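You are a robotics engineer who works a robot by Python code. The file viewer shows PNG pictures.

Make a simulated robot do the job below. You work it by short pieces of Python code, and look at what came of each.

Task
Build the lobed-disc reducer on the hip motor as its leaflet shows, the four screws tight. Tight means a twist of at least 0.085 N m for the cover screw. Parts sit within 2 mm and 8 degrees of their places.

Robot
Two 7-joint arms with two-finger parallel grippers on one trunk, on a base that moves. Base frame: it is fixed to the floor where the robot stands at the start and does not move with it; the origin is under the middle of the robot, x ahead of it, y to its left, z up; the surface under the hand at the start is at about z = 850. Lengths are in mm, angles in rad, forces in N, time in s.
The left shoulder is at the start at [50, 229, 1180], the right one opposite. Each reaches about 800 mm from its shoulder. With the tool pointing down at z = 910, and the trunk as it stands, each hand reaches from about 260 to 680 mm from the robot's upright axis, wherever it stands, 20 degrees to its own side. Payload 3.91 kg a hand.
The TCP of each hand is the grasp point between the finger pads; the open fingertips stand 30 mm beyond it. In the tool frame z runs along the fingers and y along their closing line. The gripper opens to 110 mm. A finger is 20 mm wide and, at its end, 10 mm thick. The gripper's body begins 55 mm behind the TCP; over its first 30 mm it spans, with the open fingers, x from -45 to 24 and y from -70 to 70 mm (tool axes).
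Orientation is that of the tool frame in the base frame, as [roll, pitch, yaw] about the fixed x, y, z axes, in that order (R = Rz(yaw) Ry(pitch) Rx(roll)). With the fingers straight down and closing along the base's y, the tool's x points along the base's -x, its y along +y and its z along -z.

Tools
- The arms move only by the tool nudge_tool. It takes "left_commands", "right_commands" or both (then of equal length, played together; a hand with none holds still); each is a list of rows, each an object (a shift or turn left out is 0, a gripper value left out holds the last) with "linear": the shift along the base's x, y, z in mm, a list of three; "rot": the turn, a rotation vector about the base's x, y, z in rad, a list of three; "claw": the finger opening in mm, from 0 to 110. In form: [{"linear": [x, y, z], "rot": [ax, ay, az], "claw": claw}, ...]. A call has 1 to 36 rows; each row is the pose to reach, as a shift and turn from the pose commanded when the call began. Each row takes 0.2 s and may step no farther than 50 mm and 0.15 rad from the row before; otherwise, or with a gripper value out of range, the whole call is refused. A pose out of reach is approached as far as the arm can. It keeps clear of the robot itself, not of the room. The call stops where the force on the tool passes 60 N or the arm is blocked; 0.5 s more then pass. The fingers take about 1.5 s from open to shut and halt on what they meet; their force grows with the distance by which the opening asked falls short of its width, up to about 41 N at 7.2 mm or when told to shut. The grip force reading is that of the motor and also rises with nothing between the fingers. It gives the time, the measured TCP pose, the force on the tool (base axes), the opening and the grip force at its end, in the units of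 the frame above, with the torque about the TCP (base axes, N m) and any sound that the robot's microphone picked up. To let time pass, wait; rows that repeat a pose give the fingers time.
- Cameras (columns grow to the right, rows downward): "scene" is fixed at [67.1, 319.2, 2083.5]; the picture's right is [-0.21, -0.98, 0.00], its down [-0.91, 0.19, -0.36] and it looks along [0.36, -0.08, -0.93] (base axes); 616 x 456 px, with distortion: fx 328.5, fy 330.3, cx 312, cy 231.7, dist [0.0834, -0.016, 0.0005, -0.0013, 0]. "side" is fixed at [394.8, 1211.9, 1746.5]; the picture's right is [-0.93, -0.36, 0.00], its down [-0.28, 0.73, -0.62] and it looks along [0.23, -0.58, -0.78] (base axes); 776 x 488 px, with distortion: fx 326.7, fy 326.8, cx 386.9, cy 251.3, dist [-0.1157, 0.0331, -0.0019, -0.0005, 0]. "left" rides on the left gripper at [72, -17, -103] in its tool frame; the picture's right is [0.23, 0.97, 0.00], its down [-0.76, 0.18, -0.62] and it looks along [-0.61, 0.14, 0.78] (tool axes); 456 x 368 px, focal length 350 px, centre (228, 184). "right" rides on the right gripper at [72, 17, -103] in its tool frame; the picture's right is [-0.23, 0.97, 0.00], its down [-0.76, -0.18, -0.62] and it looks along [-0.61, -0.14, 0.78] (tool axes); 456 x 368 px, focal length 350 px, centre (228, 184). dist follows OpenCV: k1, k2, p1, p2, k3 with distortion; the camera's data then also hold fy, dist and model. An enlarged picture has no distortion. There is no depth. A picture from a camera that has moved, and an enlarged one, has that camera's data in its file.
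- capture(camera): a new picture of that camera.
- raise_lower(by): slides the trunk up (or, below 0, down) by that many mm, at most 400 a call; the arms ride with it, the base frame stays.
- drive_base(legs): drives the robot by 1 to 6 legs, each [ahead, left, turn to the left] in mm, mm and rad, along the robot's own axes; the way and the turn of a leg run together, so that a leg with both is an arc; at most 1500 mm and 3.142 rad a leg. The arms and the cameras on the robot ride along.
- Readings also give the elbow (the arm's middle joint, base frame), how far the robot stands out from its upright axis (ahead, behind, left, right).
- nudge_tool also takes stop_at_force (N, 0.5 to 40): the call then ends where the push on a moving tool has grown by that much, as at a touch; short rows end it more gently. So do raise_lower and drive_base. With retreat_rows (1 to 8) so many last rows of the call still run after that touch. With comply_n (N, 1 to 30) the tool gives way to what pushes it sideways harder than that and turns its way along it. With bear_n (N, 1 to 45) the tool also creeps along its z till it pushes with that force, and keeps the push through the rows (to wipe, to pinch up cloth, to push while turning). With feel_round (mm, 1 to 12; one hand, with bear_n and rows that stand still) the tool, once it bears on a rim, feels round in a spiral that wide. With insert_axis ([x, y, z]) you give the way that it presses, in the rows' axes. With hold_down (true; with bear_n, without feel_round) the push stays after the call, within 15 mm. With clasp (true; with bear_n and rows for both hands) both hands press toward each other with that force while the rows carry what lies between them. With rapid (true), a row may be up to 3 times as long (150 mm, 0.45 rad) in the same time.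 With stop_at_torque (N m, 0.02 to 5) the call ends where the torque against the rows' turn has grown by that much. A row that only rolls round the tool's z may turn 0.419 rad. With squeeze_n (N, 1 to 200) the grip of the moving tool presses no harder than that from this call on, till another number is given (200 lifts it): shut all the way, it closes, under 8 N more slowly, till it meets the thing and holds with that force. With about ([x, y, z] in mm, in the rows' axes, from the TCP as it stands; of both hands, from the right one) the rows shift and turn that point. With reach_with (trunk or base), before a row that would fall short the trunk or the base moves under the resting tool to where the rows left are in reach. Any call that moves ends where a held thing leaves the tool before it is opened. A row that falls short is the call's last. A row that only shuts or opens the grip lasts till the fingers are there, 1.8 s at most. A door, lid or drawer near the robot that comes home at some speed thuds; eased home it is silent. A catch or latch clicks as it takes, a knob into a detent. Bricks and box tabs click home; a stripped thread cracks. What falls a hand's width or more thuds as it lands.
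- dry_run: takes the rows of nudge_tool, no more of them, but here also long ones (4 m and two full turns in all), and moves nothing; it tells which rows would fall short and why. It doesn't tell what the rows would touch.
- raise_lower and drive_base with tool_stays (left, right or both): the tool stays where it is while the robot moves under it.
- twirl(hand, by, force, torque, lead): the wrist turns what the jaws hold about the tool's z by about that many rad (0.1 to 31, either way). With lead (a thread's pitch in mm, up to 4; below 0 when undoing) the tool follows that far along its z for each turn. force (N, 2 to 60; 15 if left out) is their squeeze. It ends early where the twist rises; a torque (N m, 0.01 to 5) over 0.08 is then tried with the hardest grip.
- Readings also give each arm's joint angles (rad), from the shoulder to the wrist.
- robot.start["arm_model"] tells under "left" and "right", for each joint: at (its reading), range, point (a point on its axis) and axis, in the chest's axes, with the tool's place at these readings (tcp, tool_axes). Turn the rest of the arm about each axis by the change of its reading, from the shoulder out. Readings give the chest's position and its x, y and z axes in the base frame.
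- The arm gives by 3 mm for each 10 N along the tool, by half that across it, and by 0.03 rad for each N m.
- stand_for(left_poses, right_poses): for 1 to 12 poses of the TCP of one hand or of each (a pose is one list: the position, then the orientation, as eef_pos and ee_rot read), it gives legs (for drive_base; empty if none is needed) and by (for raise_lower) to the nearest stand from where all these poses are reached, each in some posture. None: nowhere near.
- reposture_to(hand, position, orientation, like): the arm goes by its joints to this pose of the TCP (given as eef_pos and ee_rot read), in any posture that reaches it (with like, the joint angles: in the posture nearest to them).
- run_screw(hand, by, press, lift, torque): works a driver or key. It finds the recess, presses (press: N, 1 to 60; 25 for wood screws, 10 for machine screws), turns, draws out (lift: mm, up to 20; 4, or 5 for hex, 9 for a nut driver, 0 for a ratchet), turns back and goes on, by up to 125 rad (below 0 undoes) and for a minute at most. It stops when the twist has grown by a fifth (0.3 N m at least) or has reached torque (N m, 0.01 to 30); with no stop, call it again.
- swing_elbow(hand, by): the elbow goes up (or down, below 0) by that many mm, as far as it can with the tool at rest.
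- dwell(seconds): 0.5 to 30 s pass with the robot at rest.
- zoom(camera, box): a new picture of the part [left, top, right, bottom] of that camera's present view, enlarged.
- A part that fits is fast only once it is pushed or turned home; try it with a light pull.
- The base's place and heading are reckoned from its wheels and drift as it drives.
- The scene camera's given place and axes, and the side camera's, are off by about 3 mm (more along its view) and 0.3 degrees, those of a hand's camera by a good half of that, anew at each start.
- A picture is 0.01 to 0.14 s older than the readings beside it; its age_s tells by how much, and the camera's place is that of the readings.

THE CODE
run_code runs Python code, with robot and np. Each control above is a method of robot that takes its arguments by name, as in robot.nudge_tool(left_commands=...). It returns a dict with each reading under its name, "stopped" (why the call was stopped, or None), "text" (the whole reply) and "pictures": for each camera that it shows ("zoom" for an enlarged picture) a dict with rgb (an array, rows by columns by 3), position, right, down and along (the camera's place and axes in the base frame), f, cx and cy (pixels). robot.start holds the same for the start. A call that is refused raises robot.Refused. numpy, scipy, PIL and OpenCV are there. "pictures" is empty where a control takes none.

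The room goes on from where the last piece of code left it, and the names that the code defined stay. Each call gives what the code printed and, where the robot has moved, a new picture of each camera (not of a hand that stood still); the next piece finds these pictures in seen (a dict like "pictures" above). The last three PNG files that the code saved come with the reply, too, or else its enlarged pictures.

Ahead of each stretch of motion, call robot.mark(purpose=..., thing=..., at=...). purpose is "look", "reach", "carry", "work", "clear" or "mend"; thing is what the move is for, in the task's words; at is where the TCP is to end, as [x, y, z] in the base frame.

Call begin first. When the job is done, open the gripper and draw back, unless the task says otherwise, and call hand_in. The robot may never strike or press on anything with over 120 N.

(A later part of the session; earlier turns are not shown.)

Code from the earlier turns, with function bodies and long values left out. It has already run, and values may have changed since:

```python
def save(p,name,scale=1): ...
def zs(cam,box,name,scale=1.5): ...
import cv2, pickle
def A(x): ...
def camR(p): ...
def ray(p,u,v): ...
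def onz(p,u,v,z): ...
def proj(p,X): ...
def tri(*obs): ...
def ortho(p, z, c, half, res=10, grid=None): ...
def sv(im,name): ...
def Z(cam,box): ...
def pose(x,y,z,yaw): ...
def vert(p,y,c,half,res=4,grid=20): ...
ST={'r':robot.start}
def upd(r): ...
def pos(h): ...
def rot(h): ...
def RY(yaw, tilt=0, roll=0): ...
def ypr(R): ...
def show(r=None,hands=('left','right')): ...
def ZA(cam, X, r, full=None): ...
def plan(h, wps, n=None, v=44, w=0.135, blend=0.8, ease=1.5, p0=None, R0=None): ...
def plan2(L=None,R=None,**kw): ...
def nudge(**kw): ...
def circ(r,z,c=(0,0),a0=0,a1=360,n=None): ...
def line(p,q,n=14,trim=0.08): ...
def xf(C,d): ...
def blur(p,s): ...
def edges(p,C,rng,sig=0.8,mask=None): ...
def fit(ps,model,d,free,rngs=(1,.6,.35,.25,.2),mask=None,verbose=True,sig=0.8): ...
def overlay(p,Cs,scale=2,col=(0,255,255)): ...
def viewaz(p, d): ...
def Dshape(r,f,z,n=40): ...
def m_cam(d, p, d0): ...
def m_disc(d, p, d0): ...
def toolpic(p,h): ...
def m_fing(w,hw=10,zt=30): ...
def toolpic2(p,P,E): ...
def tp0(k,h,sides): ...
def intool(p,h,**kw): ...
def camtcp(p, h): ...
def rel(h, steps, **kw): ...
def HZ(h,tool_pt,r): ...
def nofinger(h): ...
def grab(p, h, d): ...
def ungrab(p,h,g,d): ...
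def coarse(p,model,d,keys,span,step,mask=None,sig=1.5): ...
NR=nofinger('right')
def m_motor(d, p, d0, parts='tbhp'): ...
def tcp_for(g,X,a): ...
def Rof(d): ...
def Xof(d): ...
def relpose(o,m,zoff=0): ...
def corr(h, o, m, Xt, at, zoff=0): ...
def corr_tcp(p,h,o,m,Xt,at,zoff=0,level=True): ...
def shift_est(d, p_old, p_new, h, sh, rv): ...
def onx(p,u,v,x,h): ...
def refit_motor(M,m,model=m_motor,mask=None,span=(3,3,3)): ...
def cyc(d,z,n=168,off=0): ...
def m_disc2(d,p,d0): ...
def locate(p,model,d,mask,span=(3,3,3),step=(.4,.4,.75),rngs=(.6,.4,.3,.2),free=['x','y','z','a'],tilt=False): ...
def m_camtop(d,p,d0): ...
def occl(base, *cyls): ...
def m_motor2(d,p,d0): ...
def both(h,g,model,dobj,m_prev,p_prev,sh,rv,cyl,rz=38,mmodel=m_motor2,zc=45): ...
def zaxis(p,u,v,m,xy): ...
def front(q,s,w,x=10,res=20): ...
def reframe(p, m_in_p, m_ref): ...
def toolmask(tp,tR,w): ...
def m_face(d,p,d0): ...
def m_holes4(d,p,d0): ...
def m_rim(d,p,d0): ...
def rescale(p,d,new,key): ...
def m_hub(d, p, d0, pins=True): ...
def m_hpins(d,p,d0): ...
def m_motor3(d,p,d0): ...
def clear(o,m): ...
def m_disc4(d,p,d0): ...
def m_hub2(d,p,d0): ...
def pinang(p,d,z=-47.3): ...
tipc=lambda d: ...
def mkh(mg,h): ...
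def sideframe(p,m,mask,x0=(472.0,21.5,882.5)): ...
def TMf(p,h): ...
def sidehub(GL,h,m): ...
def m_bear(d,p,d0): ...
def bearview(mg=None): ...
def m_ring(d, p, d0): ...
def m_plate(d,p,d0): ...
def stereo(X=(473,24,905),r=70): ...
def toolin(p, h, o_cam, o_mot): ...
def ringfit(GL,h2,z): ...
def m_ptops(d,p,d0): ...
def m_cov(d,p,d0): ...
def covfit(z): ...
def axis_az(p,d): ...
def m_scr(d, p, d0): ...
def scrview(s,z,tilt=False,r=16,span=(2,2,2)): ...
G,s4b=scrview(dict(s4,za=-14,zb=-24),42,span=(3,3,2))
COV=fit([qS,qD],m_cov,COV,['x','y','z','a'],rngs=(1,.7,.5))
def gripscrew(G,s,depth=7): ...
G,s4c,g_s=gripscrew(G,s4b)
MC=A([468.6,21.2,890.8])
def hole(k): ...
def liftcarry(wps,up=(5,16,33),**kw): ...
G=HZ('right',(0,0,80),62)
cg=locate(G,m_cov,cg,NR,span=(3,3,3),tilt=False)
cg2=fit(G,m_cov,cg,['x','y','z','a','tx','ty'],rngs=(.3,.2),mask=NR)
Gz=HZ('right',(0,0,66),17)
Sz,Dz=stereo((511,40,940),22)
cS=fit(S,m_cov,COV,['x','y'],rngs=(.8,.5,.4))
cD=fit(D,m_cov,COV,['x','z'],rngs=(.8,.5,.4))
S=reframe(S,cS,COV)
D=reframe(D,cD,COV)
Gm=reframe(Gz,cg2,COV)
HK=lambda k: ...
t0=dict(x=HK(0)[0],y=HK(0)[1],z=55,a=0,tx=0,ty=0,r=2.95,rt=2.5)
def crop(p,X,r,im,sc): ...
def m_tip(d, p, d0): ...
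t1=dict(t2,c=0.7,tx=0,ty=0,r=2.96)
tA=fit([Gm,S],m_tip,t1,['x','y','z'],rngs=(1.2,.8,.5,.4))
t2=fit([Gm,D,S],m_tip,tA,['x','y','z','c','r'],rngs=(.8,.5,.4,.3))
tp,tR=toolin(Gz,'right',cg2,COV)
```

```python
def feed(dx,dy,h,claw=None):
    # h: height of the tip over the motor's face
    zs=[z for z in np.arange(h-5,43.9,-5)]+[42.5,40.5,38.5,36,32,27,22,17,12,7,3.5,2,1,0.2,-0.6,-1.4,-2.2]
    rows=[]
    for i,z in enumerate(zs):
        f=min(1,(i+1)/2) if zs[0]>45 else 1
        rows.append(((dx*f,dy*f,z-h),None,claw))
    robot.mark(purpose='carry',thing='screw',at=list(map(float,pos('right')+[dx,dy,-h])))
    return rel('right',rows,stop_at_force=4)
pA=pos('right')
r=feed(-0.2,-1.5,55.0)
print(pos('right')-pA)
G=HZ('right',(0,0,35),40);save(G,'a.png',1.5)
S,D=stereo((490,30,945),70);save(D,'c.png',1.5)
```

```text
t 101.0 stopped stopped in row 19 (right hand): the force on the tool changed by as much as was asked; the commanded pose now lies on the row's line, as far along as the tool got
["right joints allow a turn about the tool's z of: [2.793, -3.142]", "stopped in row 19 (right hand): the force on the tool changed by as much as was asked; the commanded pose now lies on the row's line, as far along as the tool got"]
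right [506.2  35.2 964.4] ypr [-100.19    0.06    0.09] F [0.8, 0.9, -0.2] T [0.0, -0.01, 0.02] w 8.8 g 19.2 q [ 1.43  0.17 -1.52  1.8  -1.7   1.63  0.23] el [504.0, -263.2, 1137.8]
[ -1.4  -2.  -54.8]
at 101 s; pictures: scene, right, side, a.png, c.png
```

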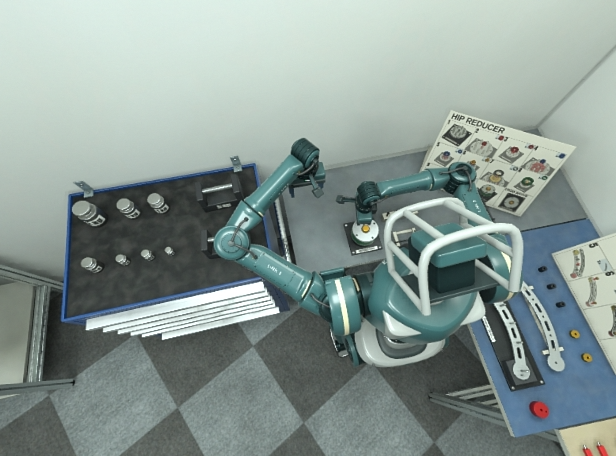

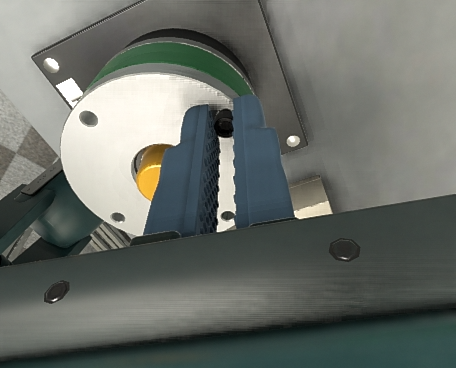

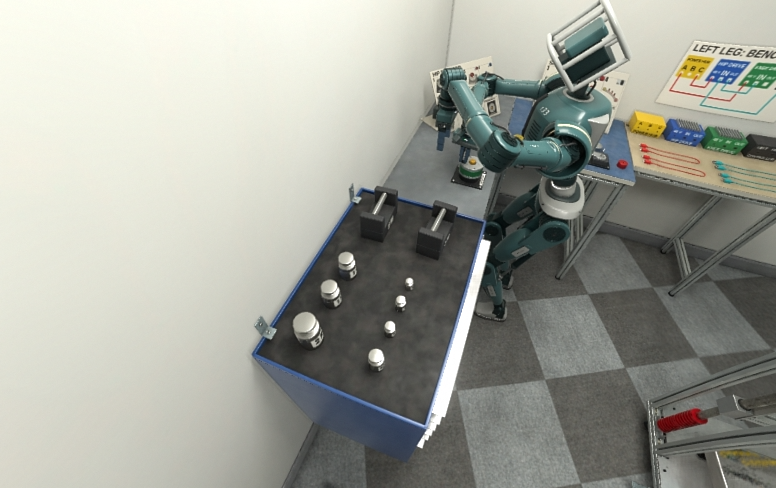

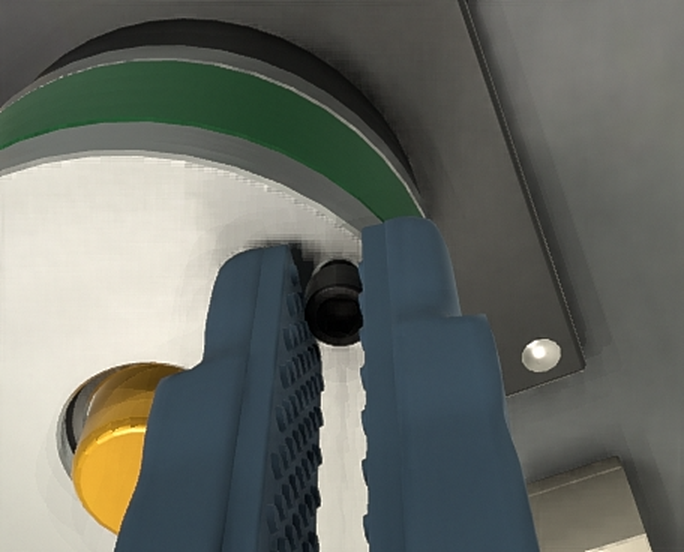

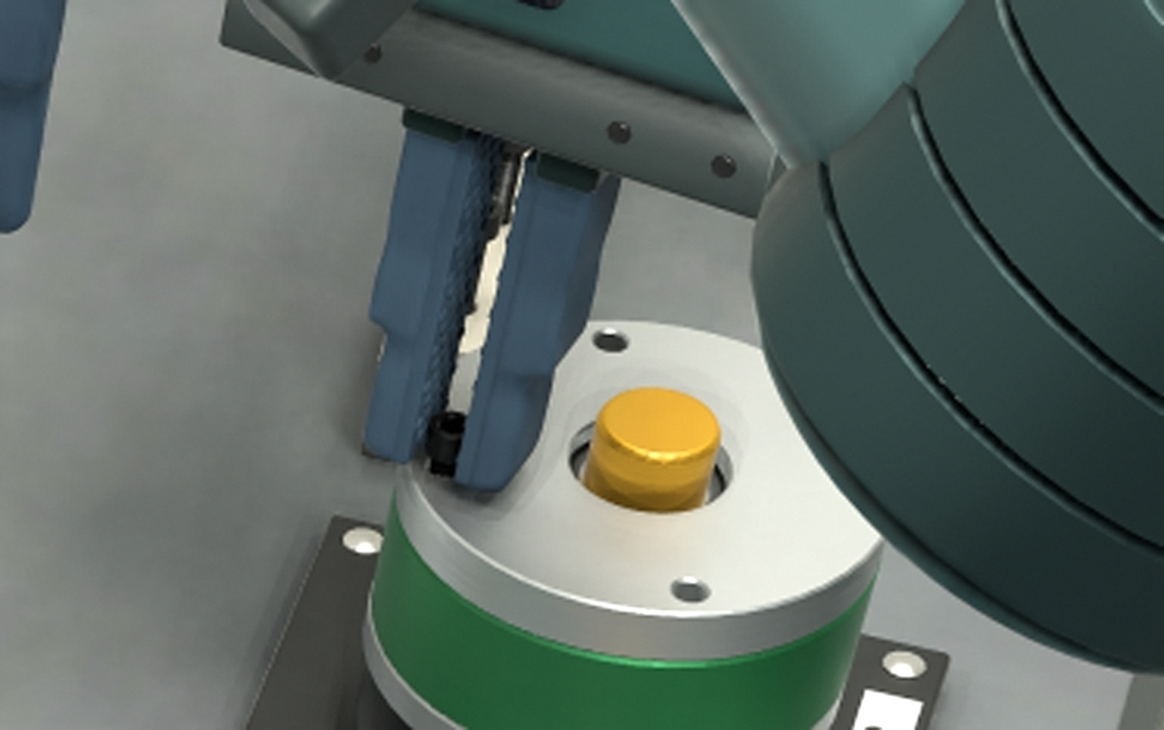

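```python
def nextscrew(y):
    p0=pos('right');T=A([523.2,y,942.5])
    robot.mark(purpose='clear',thing='screw',at=list(map(float,p0+[0,0,20])))
    rows=[{'linear':[0,0,0],'claw':24}]
    rel('right',[((0,0,0),None,24)])
    robot.mark(purpose='reach',thing='screw',at=list(map(float,T)))
    mid=A([p0[0]+(T[0]-p0[0])*.7,min(-55,p0[1]-35),985])
    rows=plan('right',[(p0+[0,0,26],RY(-100),24),(mid,None,24),(T+[0,0,14],None,24),(T,None,24)],blend=.5)
    for r in rows: print(np.round(p0+r['linear'],1),end=' ')
    return nudge(right_commands=rows)
r=nextscrew(-163.7)
print(s4c if 's4c' in globals() else '', s4b)
```

```text
t 101.5 stopped None
["right joints allow a turn about the tool's z of: [2.793, -3.142]"]
right [507.4  35.8 963.6] ypr [-100.19    0.06    0.09] F [-0.4, 0.2, -0.6] T [0.0, 0.02, 0.0] w 23.6 g 0.2 q [ 1.43  0.17 -1.52  1.81 -1.7   1.63  0.23] el [501.2, -264.9, 1133.0]
[505.7  34.4 976.4] [507.7  14.5 989.9] [512.5 -22.6 987.8] [516.9 -59.7 984.2] [518.8 -96.1 975.2] [ 520.5 -132.4  965.7] [ 521.8 -160.8  953.1] [ 522.  -164.3  943.3] t 103.5 stopped None
["right joints allow a turn about the tool's z of: [3.142, -2.793]"]
right [ 523.7 -162.6  941.9] ypr [-99.67   0.06   0.21] F [0.3, 0.4, 0.2] T [0.01, 0.02, 0.02] w 23.6 g 0.1 q [ 1.36  0.82 -1.49  2.11 -1.73  1.58 -0.12] el [415.8, -445.5, 1133.4]
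{'x': 525.5316725231636, 'y': -194.56288605320603, 'z': 909.5216617717437, 'a': 0, 'tx': 0, 'ty': 0, 'R': 4.88, 'r': 3.0, 'c': 0.6, 'hh': 6.4, 'za': -13, 'zb': -24} {'x': 524.6123597577737, 'y': -195.5192110098004, 'z': 905.6874873476592, 'a': 0, 'tx': 0, 'ty': 0, 'R': 4.88, 'r': 3.0, 'c': 0.6, 'hh': 6.4, 'za': -14, 'zb': -24}
at 103 s; pictures: scene, right, side
```

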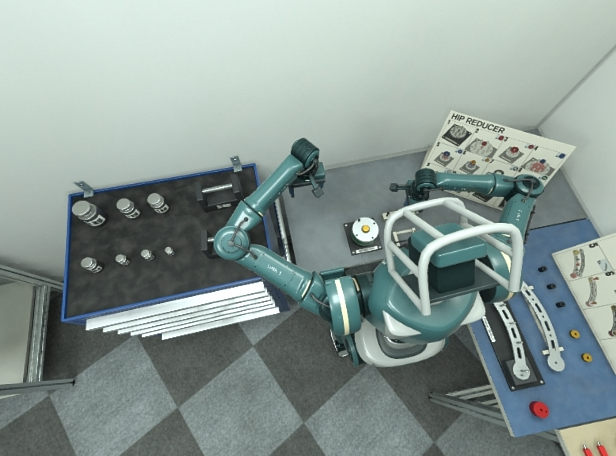

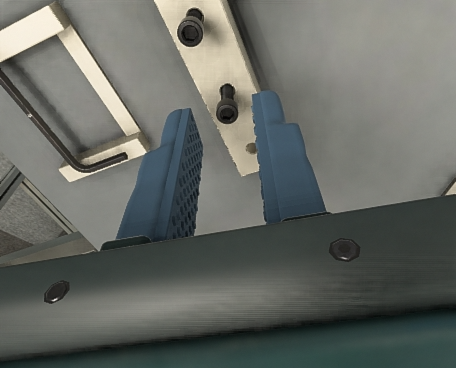

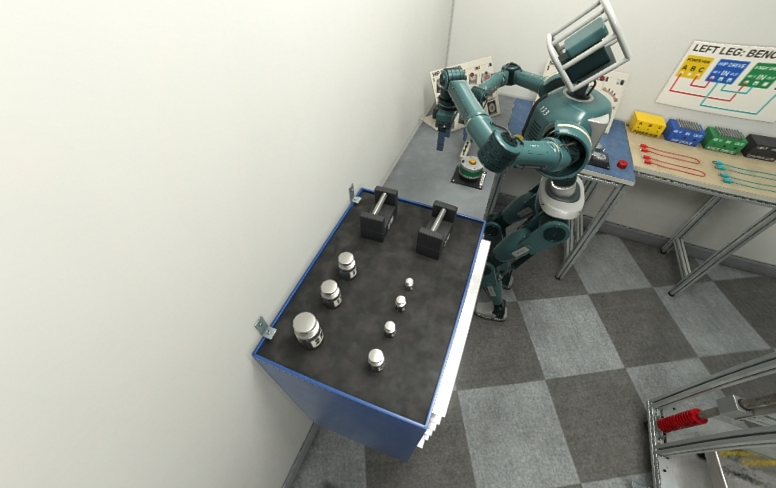

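```python
s3=dict(s4b,y=s4b['y']+36.1)
G,s3=scrview(s3,36)
tp,tR=camtcp(G,'right');print('tcp',tp,'head in tool',tR.inv().apply(Xof(s3)-tp))
sv(overlay(G,xf(m_scr(s3,G,s3),s3),1.5),'a.png')
S,D=stereo((478,24,930),70)
cS=fit(S,m_cov,COV,['x','y','a'],rngs=(.8,.5,.4));save(S,'b.png',1.5);save(D,'c.png',1.5)
```

```text
{'x': 525.67, 'y': -159.21, 'z': 906.8} n 89/90 med 0.021
tcp [ 525.347 -158.771  942.046] head in tool [-0.386  0.309 35.243]
{'x': -0.09, 'y': 0.01, 'a': 22.8} n 275/296 med 0.092
at 103 s; pictures: a.png, b.png, c.png
```

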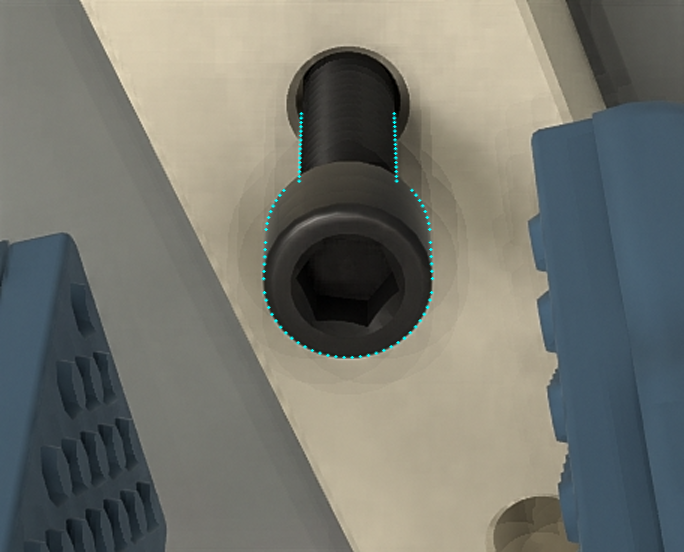

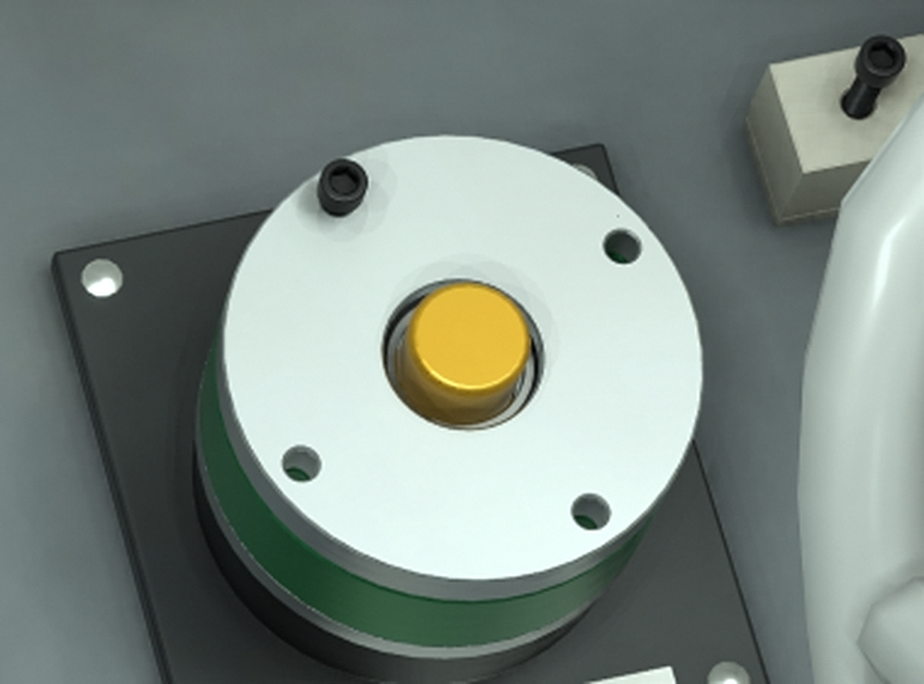

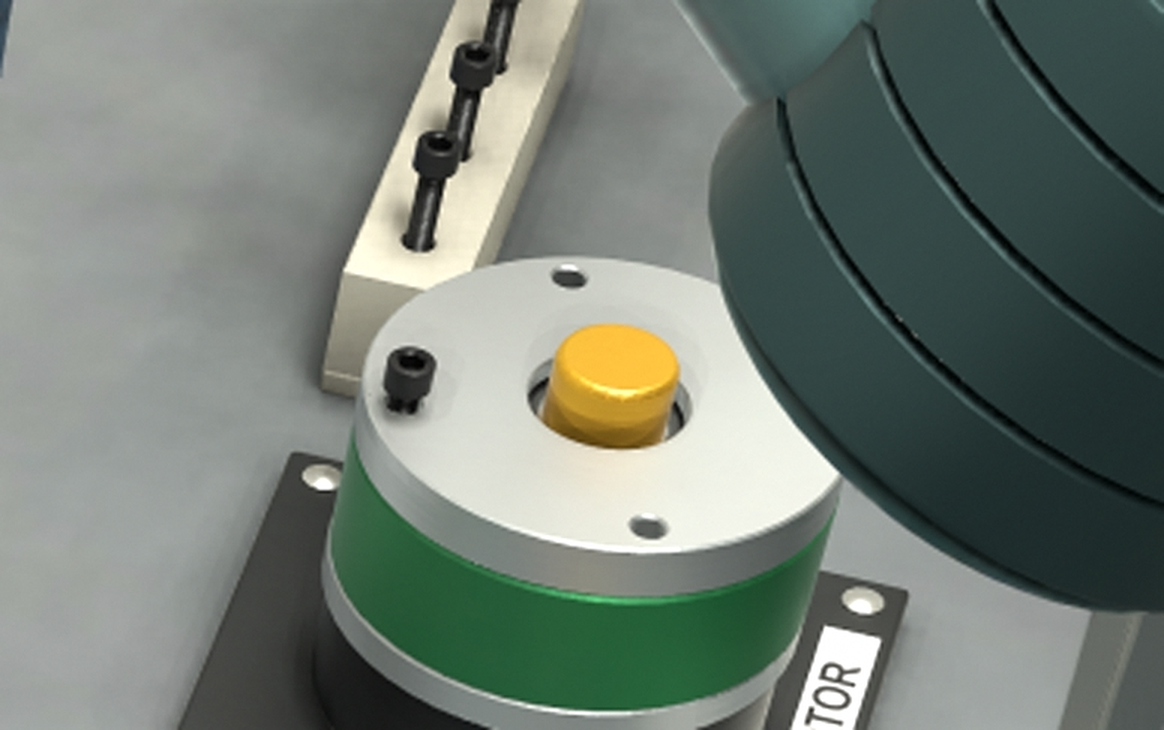

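```python
def takescrew(G,s,dz):
    tp,tR=camtcp(G,'right');sh=Xof(s)-tR.apply([0.3,-0.05,35])-tp;sh[2]=dz;print('shift',sh)
    robot.mark(purpose='reach',thing='screw',at=list(map(float,pos('right')+sh)))
    return rel('right',[(sh*A([f,f,g]),None,20) for f,g in((.8,.4),(1,.85),(1,1))]+[(sh,None,0)],squeeze_n=22)
r=takescrew(G,s3,930.6-pos('right')[2])
zg=camtcp(robot.capture(camera='right')['pictures']['right'],'right')[0][2];print(zg)
p0=pos('right');T=MC+hole(2)+A([-0.6,-1.2,40+84])
if 7.5<ST['right_gripper_width']<10:
    rows=liftcarry([(p0+[0,0,66],RY(-100),None),(A([462,-60,1019]),None,None),(T,None,None)],ease=1.0)
    for r in rows: print(np.round(p0+r['linear'],1),end=' ')
    robot.mark(purpose='carry',thing='screw',at=list(map(float,T)))
    r=nudge(right_commands=rows)
G=HZ('right',(0,0,80),62);save(G,'a.png',1.5)
S,D=stereo((478,24,930),70);save(S,'b.png',1)
```

```text
shift [  0.239  -0.737 -11.3  ]
t 105.1 stopped None
["right joints allow a turn about the tool's z of: [3.142, -2.793]"]
right [ 524.1 -162.6  931. ] ypr [-99.67   0.06   0.21] F [-0.6, -0.4, 0.1] T [0.0, -0.05, -0.01] w 8.7 g 23.0 q [ 1.34  0.82 -1.51  2.1  -1.76  1.56 -0.13] el [416.6, -444.2, 1128.4]
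930.4625249523885
[ 524.1 -162.6  936. ] [ 524.1 -162.6  947. ] [ 524.1 -162.6  964. ] [ 523.  -160.8  981.2] [ 511.7 -142.  1000.7] [ 492.8 -110.8 1008.1] [ 473.6  -79.  1014.7] [ 455.2  -46.3 1017.7] [ 438.1  -12.8 1015.9] [ 429.5    4.1 1014.8] t 107.6 stopped None
["right joints allow a turn about the tool's z of: [2.443, -3.491]"]
right [ 428.6    5.5 1014. ] ypr [-100.19   -0.     -0.32] F [1.2, -0.4, 0.6] T [0.01, -0.02, 0.03] w 8.7 g 22.8 q [ 1.51  0.24 -1.44  2.13 -1.56  1.7   0.5 ] el [503.2, -286.2, 1163.7]
at 108 s; pictures: scene, right, side, a.png, b.png
```

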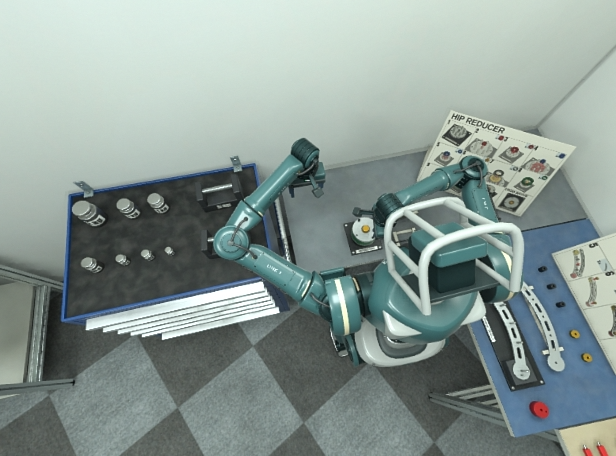

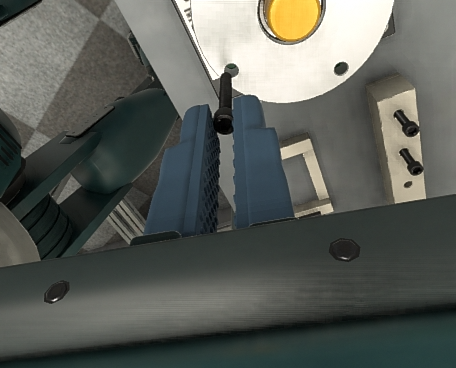

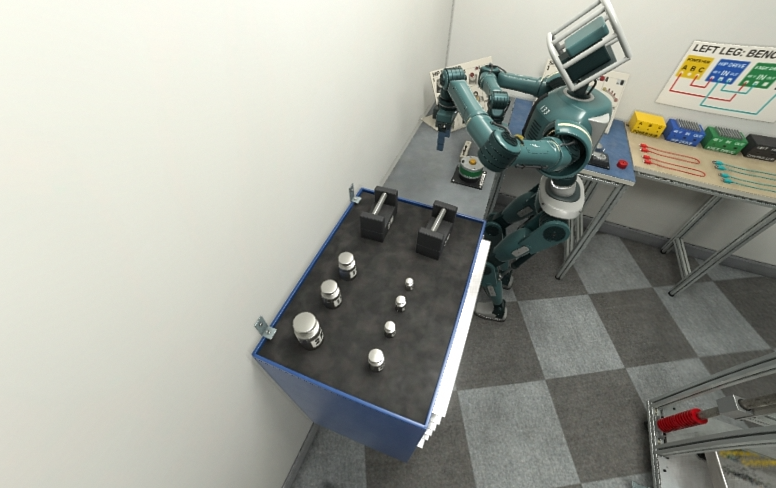

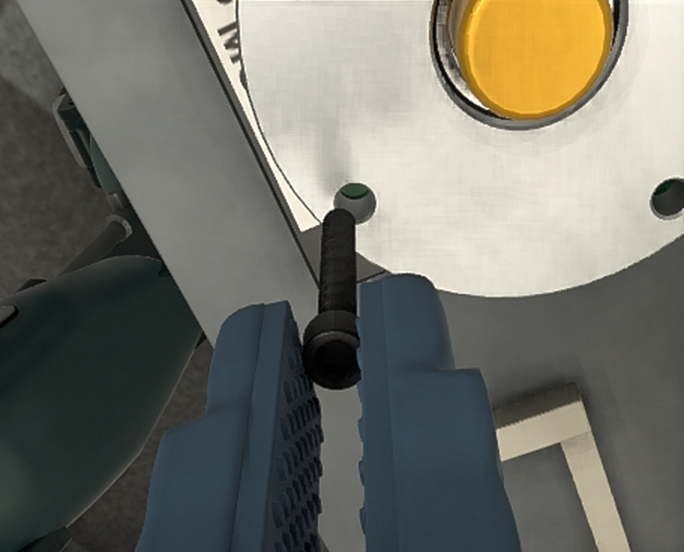

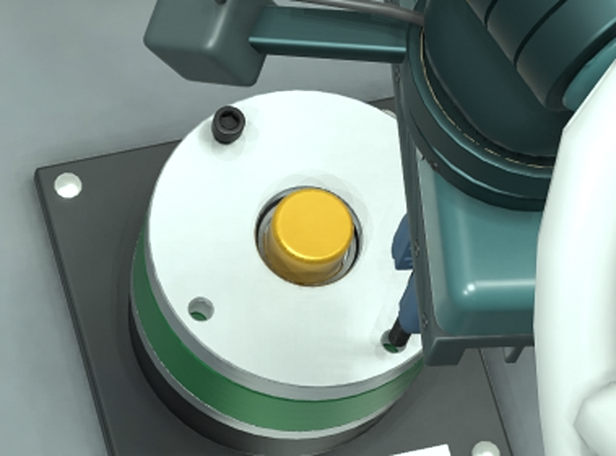

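```python
COV=dict(COV,x=-0.1,y=0.0,a=22.7)
def tipmeas(k,tipz=73.5,useS=True,useD=False):
    P=robot.capture(camera='right')['pictures']['right']
    G=HZ('right',(0,0,80),75);Gz=HZ('right',(0,0,66),17)
    cg=dict(COV,x=470.2,y=23.7,z=931.9)
    cg=locate(G,m_cov,cg,NR,span=(3,3,3))
    tp,tR=toolin(Gz,'right',cg,COV)
    X=tp+tR.apply([0.3,0,tipz]);t=dict(x=X[0],y=X[1],z=X[2],a=0,tx=0,ty=0,r=2.96,c=1.0)
    Gm=reframe(Gz,cg,COV);Gm['top']=28
    t=coarse(Gm,m_tip,t,['x','y'],(2.5,2.5),(.2,.2));t=fit(Gm,m_tip,t,['x','y'],rngs=(.5,.3,.2))
    print('hand only',Xof(t),'in tool',tR.inv().apply(Xof(t)-tp),'hole',HK(k),'d',HK(k)-Xof(t))
    S,D=stereo((478,24,930),70)
    cS=fit(S,m_cov,COV,['x','y'],rngs=(.8,.5,.4));cD=fit(D,m_cov,COV,['x','z'],rngs=(.8,.5,.4))
    S=reframe(S,cS,COV);D=reframe(D,cD,COV);D['flat']=1;D['top']=14;S['top']=10;S['nl']=8
    ps=[Gm]+([S] if useS else [])+([D] if useD else []);t2=t
    if len(ps)>1:
        t2=fit(ps,m_tip,t,['x','y','z'],rngs=(.8,.5,.4,.3))
        print('joint',Xof(t2),'in tool',tR.inv().apply(Xof(t2)-tp),'d',HK(k)-Xof(t2))
    sv(np.hstack([crop(p,Xof(t2),14,overlay(p,[xf(m_tip(t2,p,t2),t2),xf(m_cov(COV,p,COV),COV)],sc),sc) for p,sc in((Gm,1),(D,5),(S,5))]),'a.png')
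    sv(overlay(G,xf(m_cov(cg,G,cg),cg),1.5),'b.png')
    return t,t2
t,t2=tipmeas(2)
```

```text
{'x': 470.78, 'y': 23.76, 'z': 930.78, 'a': 22.61} n 115/296 med 0.127
{'x': -41.1, 'y': -14.36} n 60/60 med 0.008
hand only [-41.096 -14.356  50.403] in tool [ 1.691  0.058 73.499] hole [-38.524 -16.073  39.953] d [  2.572  -1.717 -10.45 ]
{'x': -0.09, 'y': 0.0} n 244/296 med 0.113
{'x': 0.04, 'z': 40.02} n 178/296 med 0.103
{'x': -41.22, 'y': -14.64, 'z': 49.69} n 95/96 med 0.027
joint [-41.22  -14.641  49.695] in tool [ 1.39  -0.011 74.207] d [ 2.696 -1.432 -9.742]
at 108 s; pictures: a.png, b.png
```

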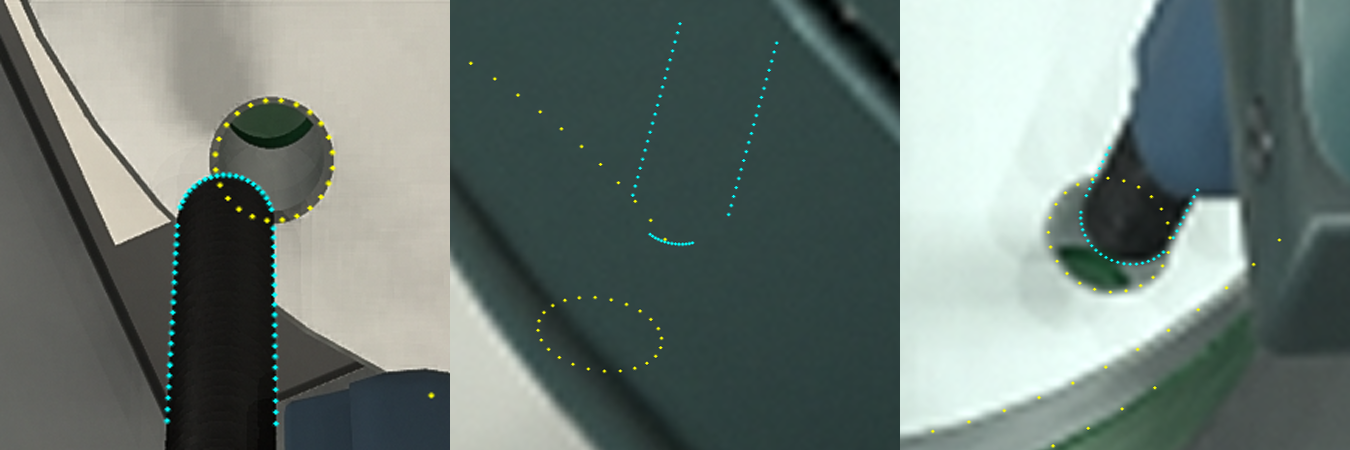

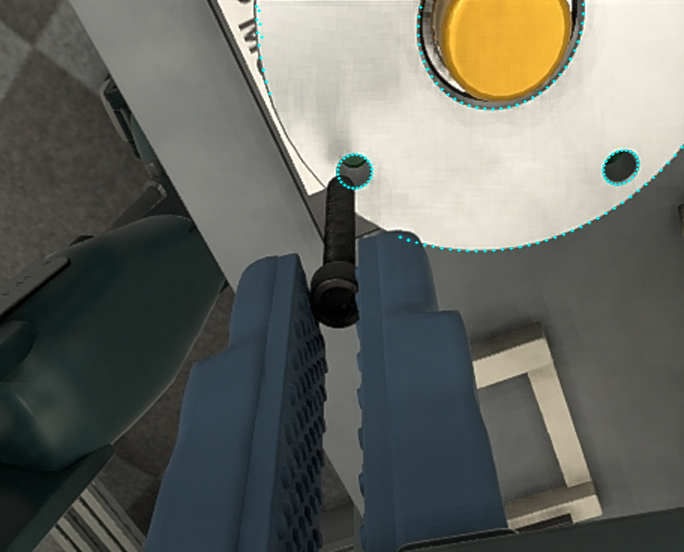

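```python
def feed(dx,dy,h,claw=None):
    zs=[h-(h-43.5)*.5,43.5,42,40.3,38.5,36,32,27,22,17,12,7,3.5,2,1,0.2,-0.6,-1.4,-2.2]
    rows=[((dx*(0.8 if i==0 else 1),dy*(0.8 if i==0 else 1),z-h),None,claw) for i,z in enumerate(zs)]
    robot.mark(purpose='carry',thing='screw',at=list(map(float,pos('right')+[dx,dy,-h])))
    return rel('right',rows,stop_at_force=4)
pA=pos('right')
r=feed(2.6,-1.5,50.0)
print(pos('right')-pA)
G=HZ('right',(0,0,35),40);save(G,'a.png',1.5)
```

```text
t 111.5 stopped None
["right joints allow a turn about the tool's z of: [2.618, -3.491]"]
right [430.8   1.6 962.8] ypr [-100.02   -0.11   -0.38] F [-1.0, 0.4, 2.9] T [-0.04, 0.07, 0.04] w 9.0 g 23.1 q [ 1.42  0.26 -1.55  2.13 -1.69  1.63  0.47] el [497.1, -288.0, 1138.3]
[  2.2  -3.9 -51.2]
at 112 s; pictures: scene, right, side, a.png
```

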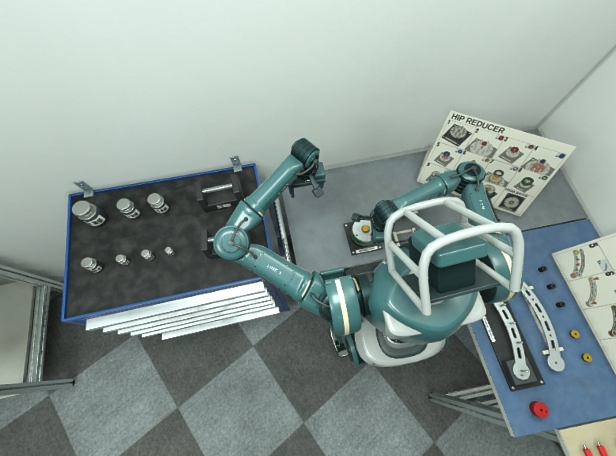

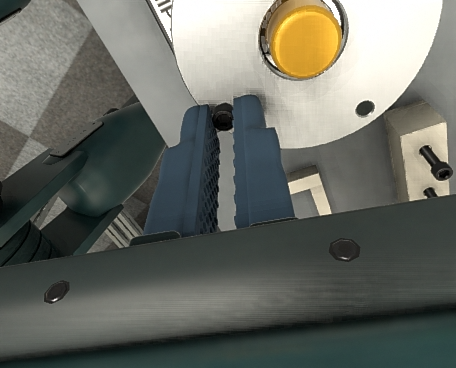

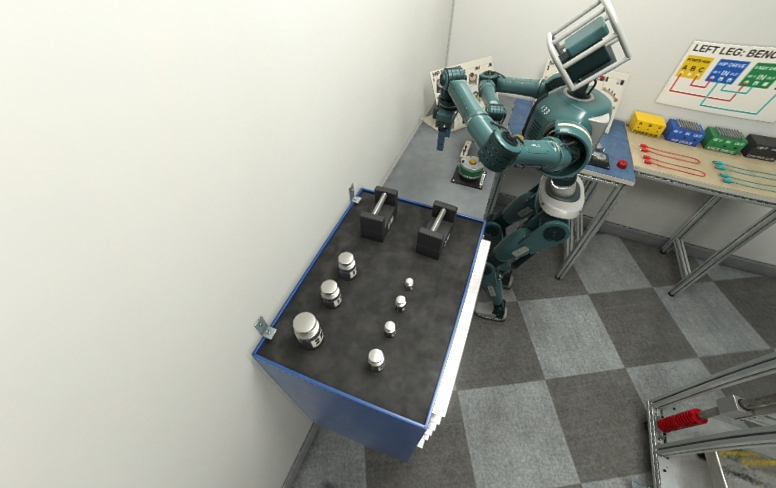

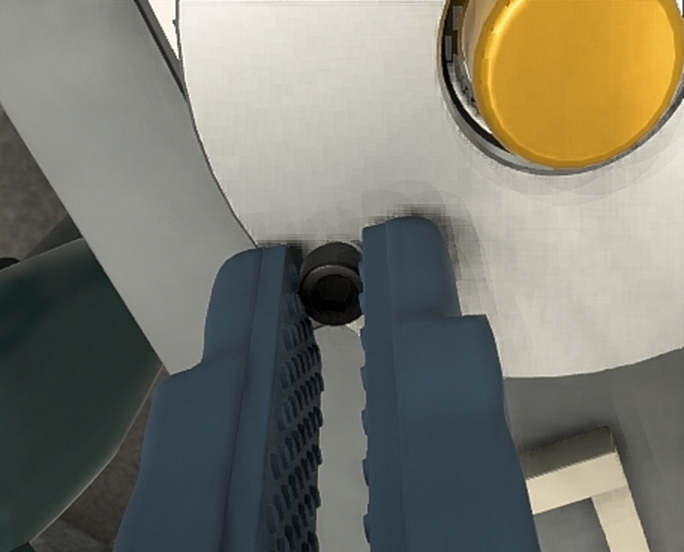

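```python
r=nextscrew(-127.8)
s2=dict(s3,y=s3['y']+36.0)
G,s2=scrview(s2,36)
tp,tR=camtcp(G,'right');print('tcp',tp,'head in tool',tR.inv().apply(Xof(s2)-tp))
sv(overlay(G,xf(m_scr(s2,G,s2),s2),1.5),'a.png')
S,D=stereo((478,24,930),70)
cS=fit(S,m_cov,COV,['x','y','a'],rngs=(.8,.5,.4));save(S,'b.png',1.5)
```

```text
t 112.2 stopped None
["right joints allow a turn about the tool's z of: [2.618, -3.491]"]
right [430.6   2.6 962. ] ypr [-100.13   -0.23   -0.44] F [0.2, 0.6, 0.3] T [0.01, 0.01, -0.01] w 23.6 g 0.1 q [ 1.42  0.26 -1.55  2.13 -1.7   1.63  0.47] el [500.4, -291.2, 1136.4]
[431.3   0.8 975. ] [446.8 -13.2 988.6] [475.4 -38.2 987. ] [499.  -66.  981.7] [512.1 -99.2 968.9] [ 522.1 -125.5  953.6] [ 523.4 -128.8  943.3] t 114.0 stopped None
["right joints allow a turn about the tool's z of: [2.967, -2.967]"]
right [ 521.8 -128.9  940.8] ypr [-100.07    0.23    0.38] F [0.1, 0.8, -0.3] T [-0.04, -0.02, 0.02] w 23.6 g 0.1 q [ 1.38  0.71 -1.53  2.08 -1.74  1.57 -0.03] el [441.3, -418.6, 1133.7]
{'x': 524.8, 'y': -121.83, 'z': 907.43} n 86/90 med 0.016
tcp [ 523.295 -123.963  941.793] head in tool [ 2.546  0.934 34.358]
{'x': 0.1, 'y': -0.27, 'a': 22.99} n 263/296 med 0.107
at 114 s; pictures: scene, right, side, a.png, b.png
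```

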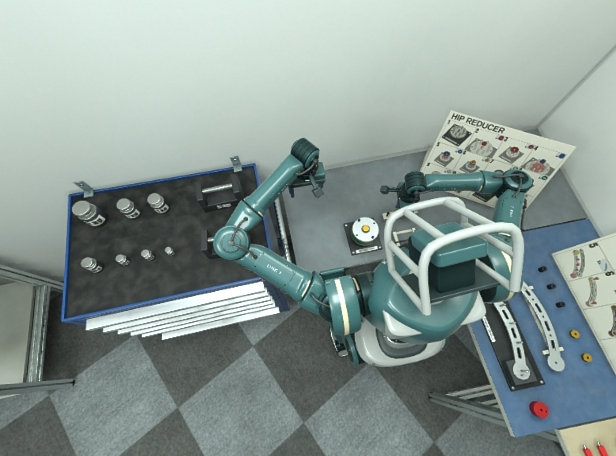

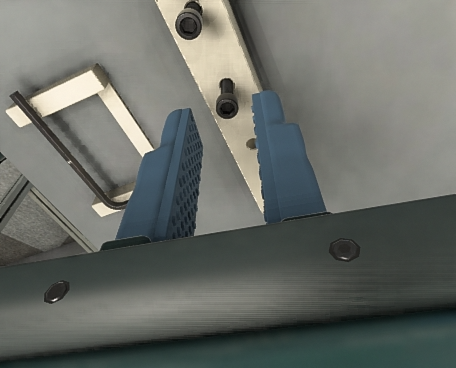

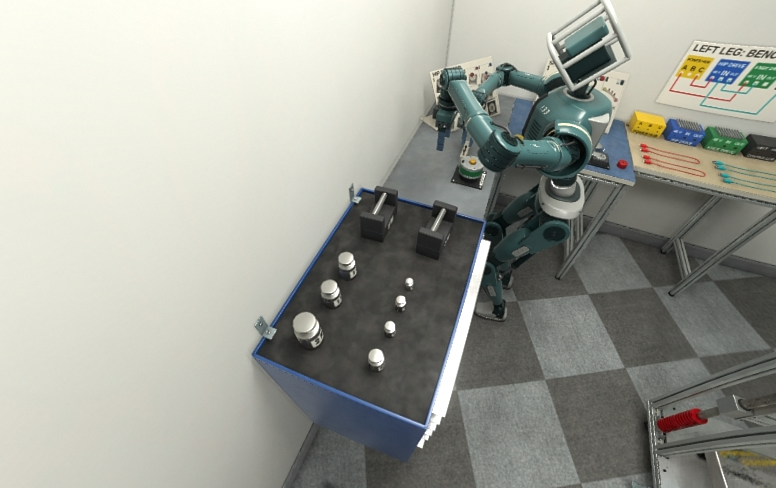

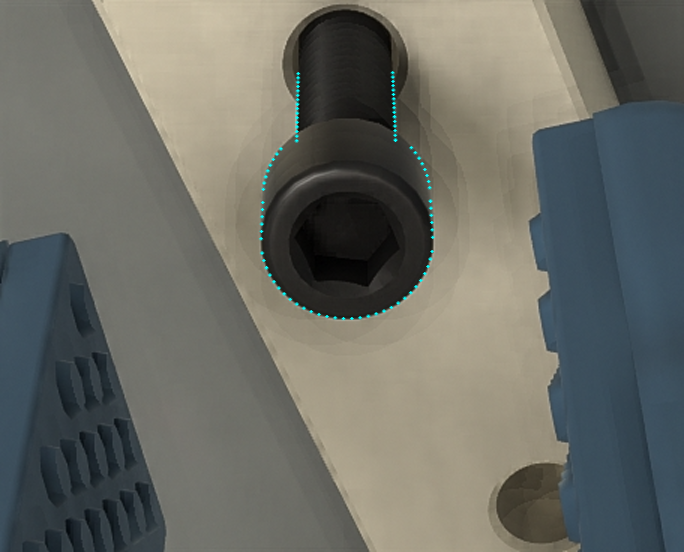

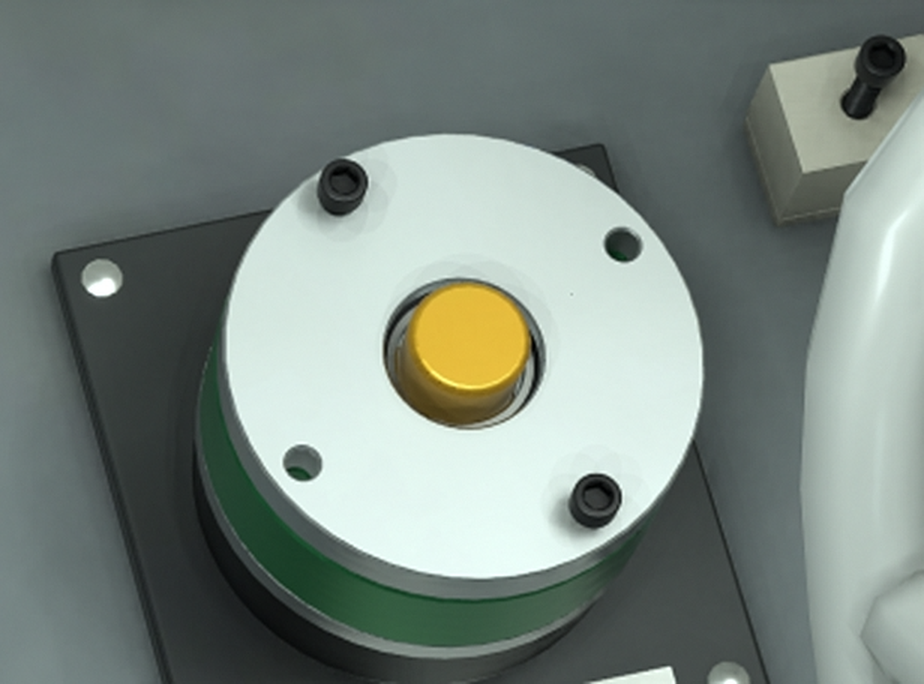

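```python
COV=dict(COV,x=0.1,y=-0.27,a=22.9)
r=takescrew(G,s2,930.6-941.4)
p0=pos('right');T=MC+hole(1)+A([-0.2,-1.6,40+84])
if 7.5<ST['right_gripper_width']<10:
    rows=liftcarry([(p0+[0,0,68],RY(-100),None),(A([487,-30,1027]),None,None),(T+[4,-12,11],None,None),(T,None,None)],ease=1.0)
    for r in rows: print(np.round(p0+r['linear'],1),end=' ')
    robot.mark(purpose='carry',thing='screw',at=list(map(float,T)))
    r=nudge(right_commands=rows)
    t,t2=tipmeas(1,useS=True,useD=False)
```

```text
shift [  1.362   2.041 -10.8  ]
t 115.6 stopped None
["right joints allow a turn about the tool's z of: [3.142, -2.967]"]
right [ 524.8 -127.5  931.6] ypr [-100.02    0.23    0.38] F [0.7, -0.4, 0.6] T [0.03, 0.01, 0.01] w 8.7 g 22.3 q [ 1.37  0.7  -1.54  2.06 -1.76  1.56 -0.04] el [442.2, -415.7, 1128.7]
[ 524.8 -127.5  936.6] [ 524.8 -127.5  947.6] [ 524.8 -127.5  964.6] [ 524.1 -125.7  983.3] [ 515.7 -104.  1005.6] [ 501.8  -68.2 1016.3] [ 487.6  -31.7 1024.9] [ 472.7    5.5 1026.4] [ 458.4   41.8 1022.4] [ 452.5   58.1 1014.8] t 118.1 stopped None
["right joints allow a turn about the tool's z of: [2.618, -3.316]"]
right [ 452.8   57.5 1013.9] ypr [-100.13    0.06    0.09] F [0.1, -0.8, 0.3] T [0.03, 0.02, 0.0] w 8.7 g 21.8 q [ 1.54  0.08 -1.48  1.91 -1.56  1.67  0.43] el [507.7, -239.3, 1175.2]
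{'x': 471.42, 'y': 23.66, 'z': 931.23, 'a': 22.88} n 184/296 med 0.072
{'x': -17.37, 'y': 38.89} n 44/60 med 0.068
hand only [-17.365  38.894  50.728] in tool [ 2.043 -1.2   73.494] hole [-16.107  38.097  39.953] d [  1.258  -0.797 -10.775]
{'x': 0.11, 'y': -0.27} n 166/296 med 0.082
{'x': 0.29, 'z': 40.02} n 178/296 med 0.096
{'x': -17.42, 'y': 38.65, 'z': 50.11} n 67/96 med 0.097
joint [-17.418  38.653  50.112] in tool [ 1.798 -1.21  74.111] d [  1.311  -0.555 -10.159]
at 118 s; pictures: scene, right, side, a.png, b.png
```

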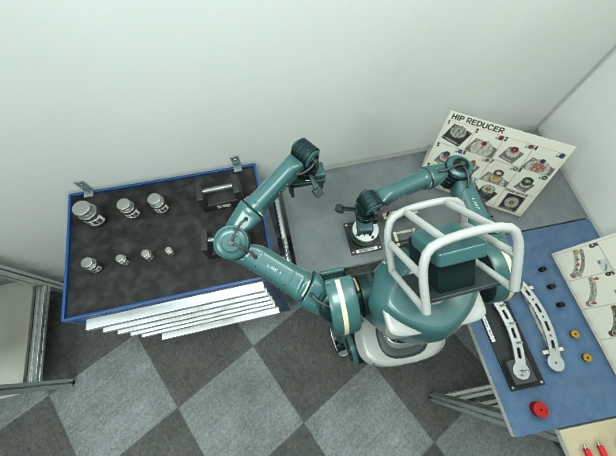

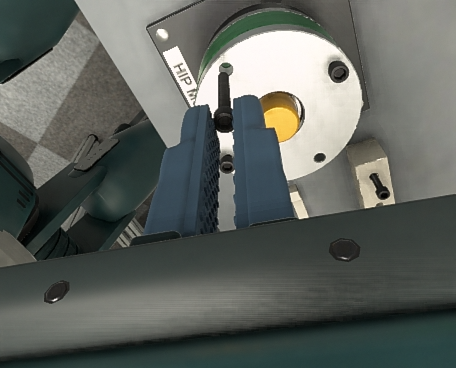

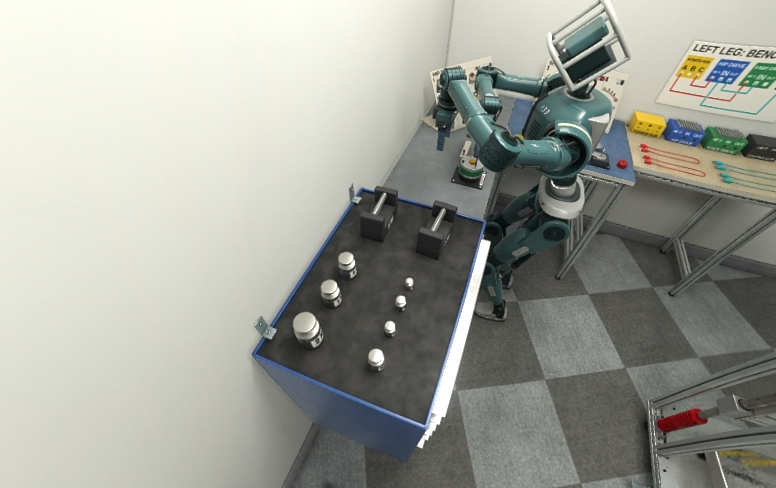

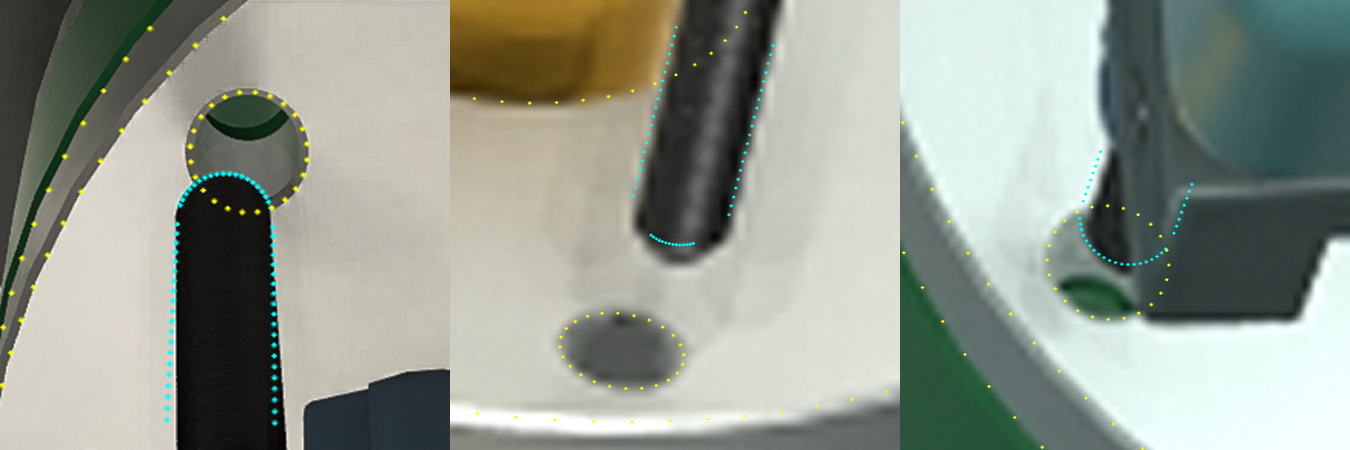

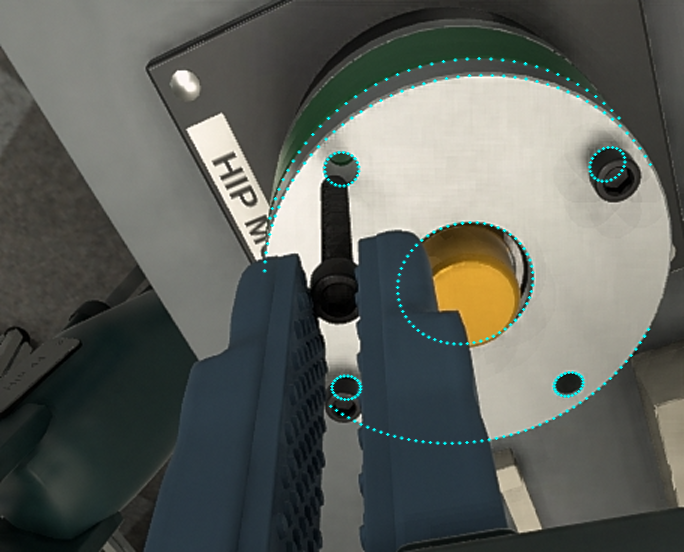

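```python
def tipmeas(k,tipz=73.5,useS=True,useD=False,dz=0):
    G=HZ('right',(0,0,80),75);Gz=HZ('right',(0,0,66),17)
    cg=dict(COV,x=470.6,y=23.7,z=931.4)
    cg=locate(G,m_cov,cg,NR,span=(3,3,3))
    tp,tR=toolin(Gz,'right',cg,COV)
    X=tp+tR.apply([0.3,0,tipz]);t=dict(x=X[0],y=X[1],z=X[2],a=0,tx=0,ty=0,r=2.96,c=1.0)
    Gm=reframe(Gz,cg,COV);Gm['top']=28
    t=coarse(Gm,m_tip,t,['x','y','ty'],(2.6,2.6,3),(.2,.2,.5));t=fit(Gm,m_tip,t,['x','y','ty'],rngs=(.5,.3,.2))
    print('hand only',Xof(t),'in tool',tR.inv().apply(Xof(t)-tp),'hole',HK(k),'d',HK(k)-Xof(t))
    S,D=stereo((478,24,930),70)
    cS=fit(S,m_cov,COV,['x','y'],rngs=(.8,.5,.4));cD=fit(D,m_cov,COV,['x','z'],rngs=(.8,.5,.4))
    S=reframe(S,cS,COV);D=reframe(D,cD,COV);D['flat']=1;D['top']=20;S['top']=10;S['nl']=8
    ps=[Gm]+([S] if useS else [])+([D] if useD else []);t2=t
    if len(ps)>1:
        t2=fit(ps,m_tip,t,['x','y','z','ty'],rngs=(1.5,.8,.5,.4,.3))
        print('joint',Xof(t2),'in tool',tR.inv().apply(Xof(t2)-tp),'d',HK(k)-Xof(t2))
    sv(np.hstack([crop(p,Xof(t2),14,overlay(p,[xf(m_tip(t2,p,t2),t2),xf(m_cov(COV,p,COV),COV)],sc),sc) for p,sc in((Gm,1),(D,5),(S,5))]),'a.png')
    Gh=HZ('right',(0,0,28),14);save(Gh,'b.png',1.3)
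    print('tool',tp,ypr(tR))
    return t,t2
t,t2=tipmeas(1,useS=False,useD=True)
```

```text
{'x': 471.42, 'y': 23.67, 'z': 931.23, 'a': 22.88} n 184/296 med 0.071
{'x': -17.47, 'y': 38.91, 'ty': 1.52} n 60/60 med 0.035
hand only [-17.473  38.907  50.726] in tool [ 2.038 -1.309 73.494] hole [-16.107  38.097  39.953] d [  1.366  -0.81  -10.773]
{'x': 0.1, 'y': -0.27} n 169/296 med 0.088
{'x': 0.29, 'z': 40.02} n 177/296 med 0.098
{'x': -17.85, 'y': 38.1, 'z': 48.37, 'ty': 1.51} n 114/114 med 0.014
joint [-17.853  38.102  48.371] in tool [ 1.186 -1.543 75.853] d [ 1.746 -0.005 -8.418]
tool [-16.518  36.894 124.227] [-100.079    0.174    0.013]
at 118 s; pictures: a.png, b.png
```

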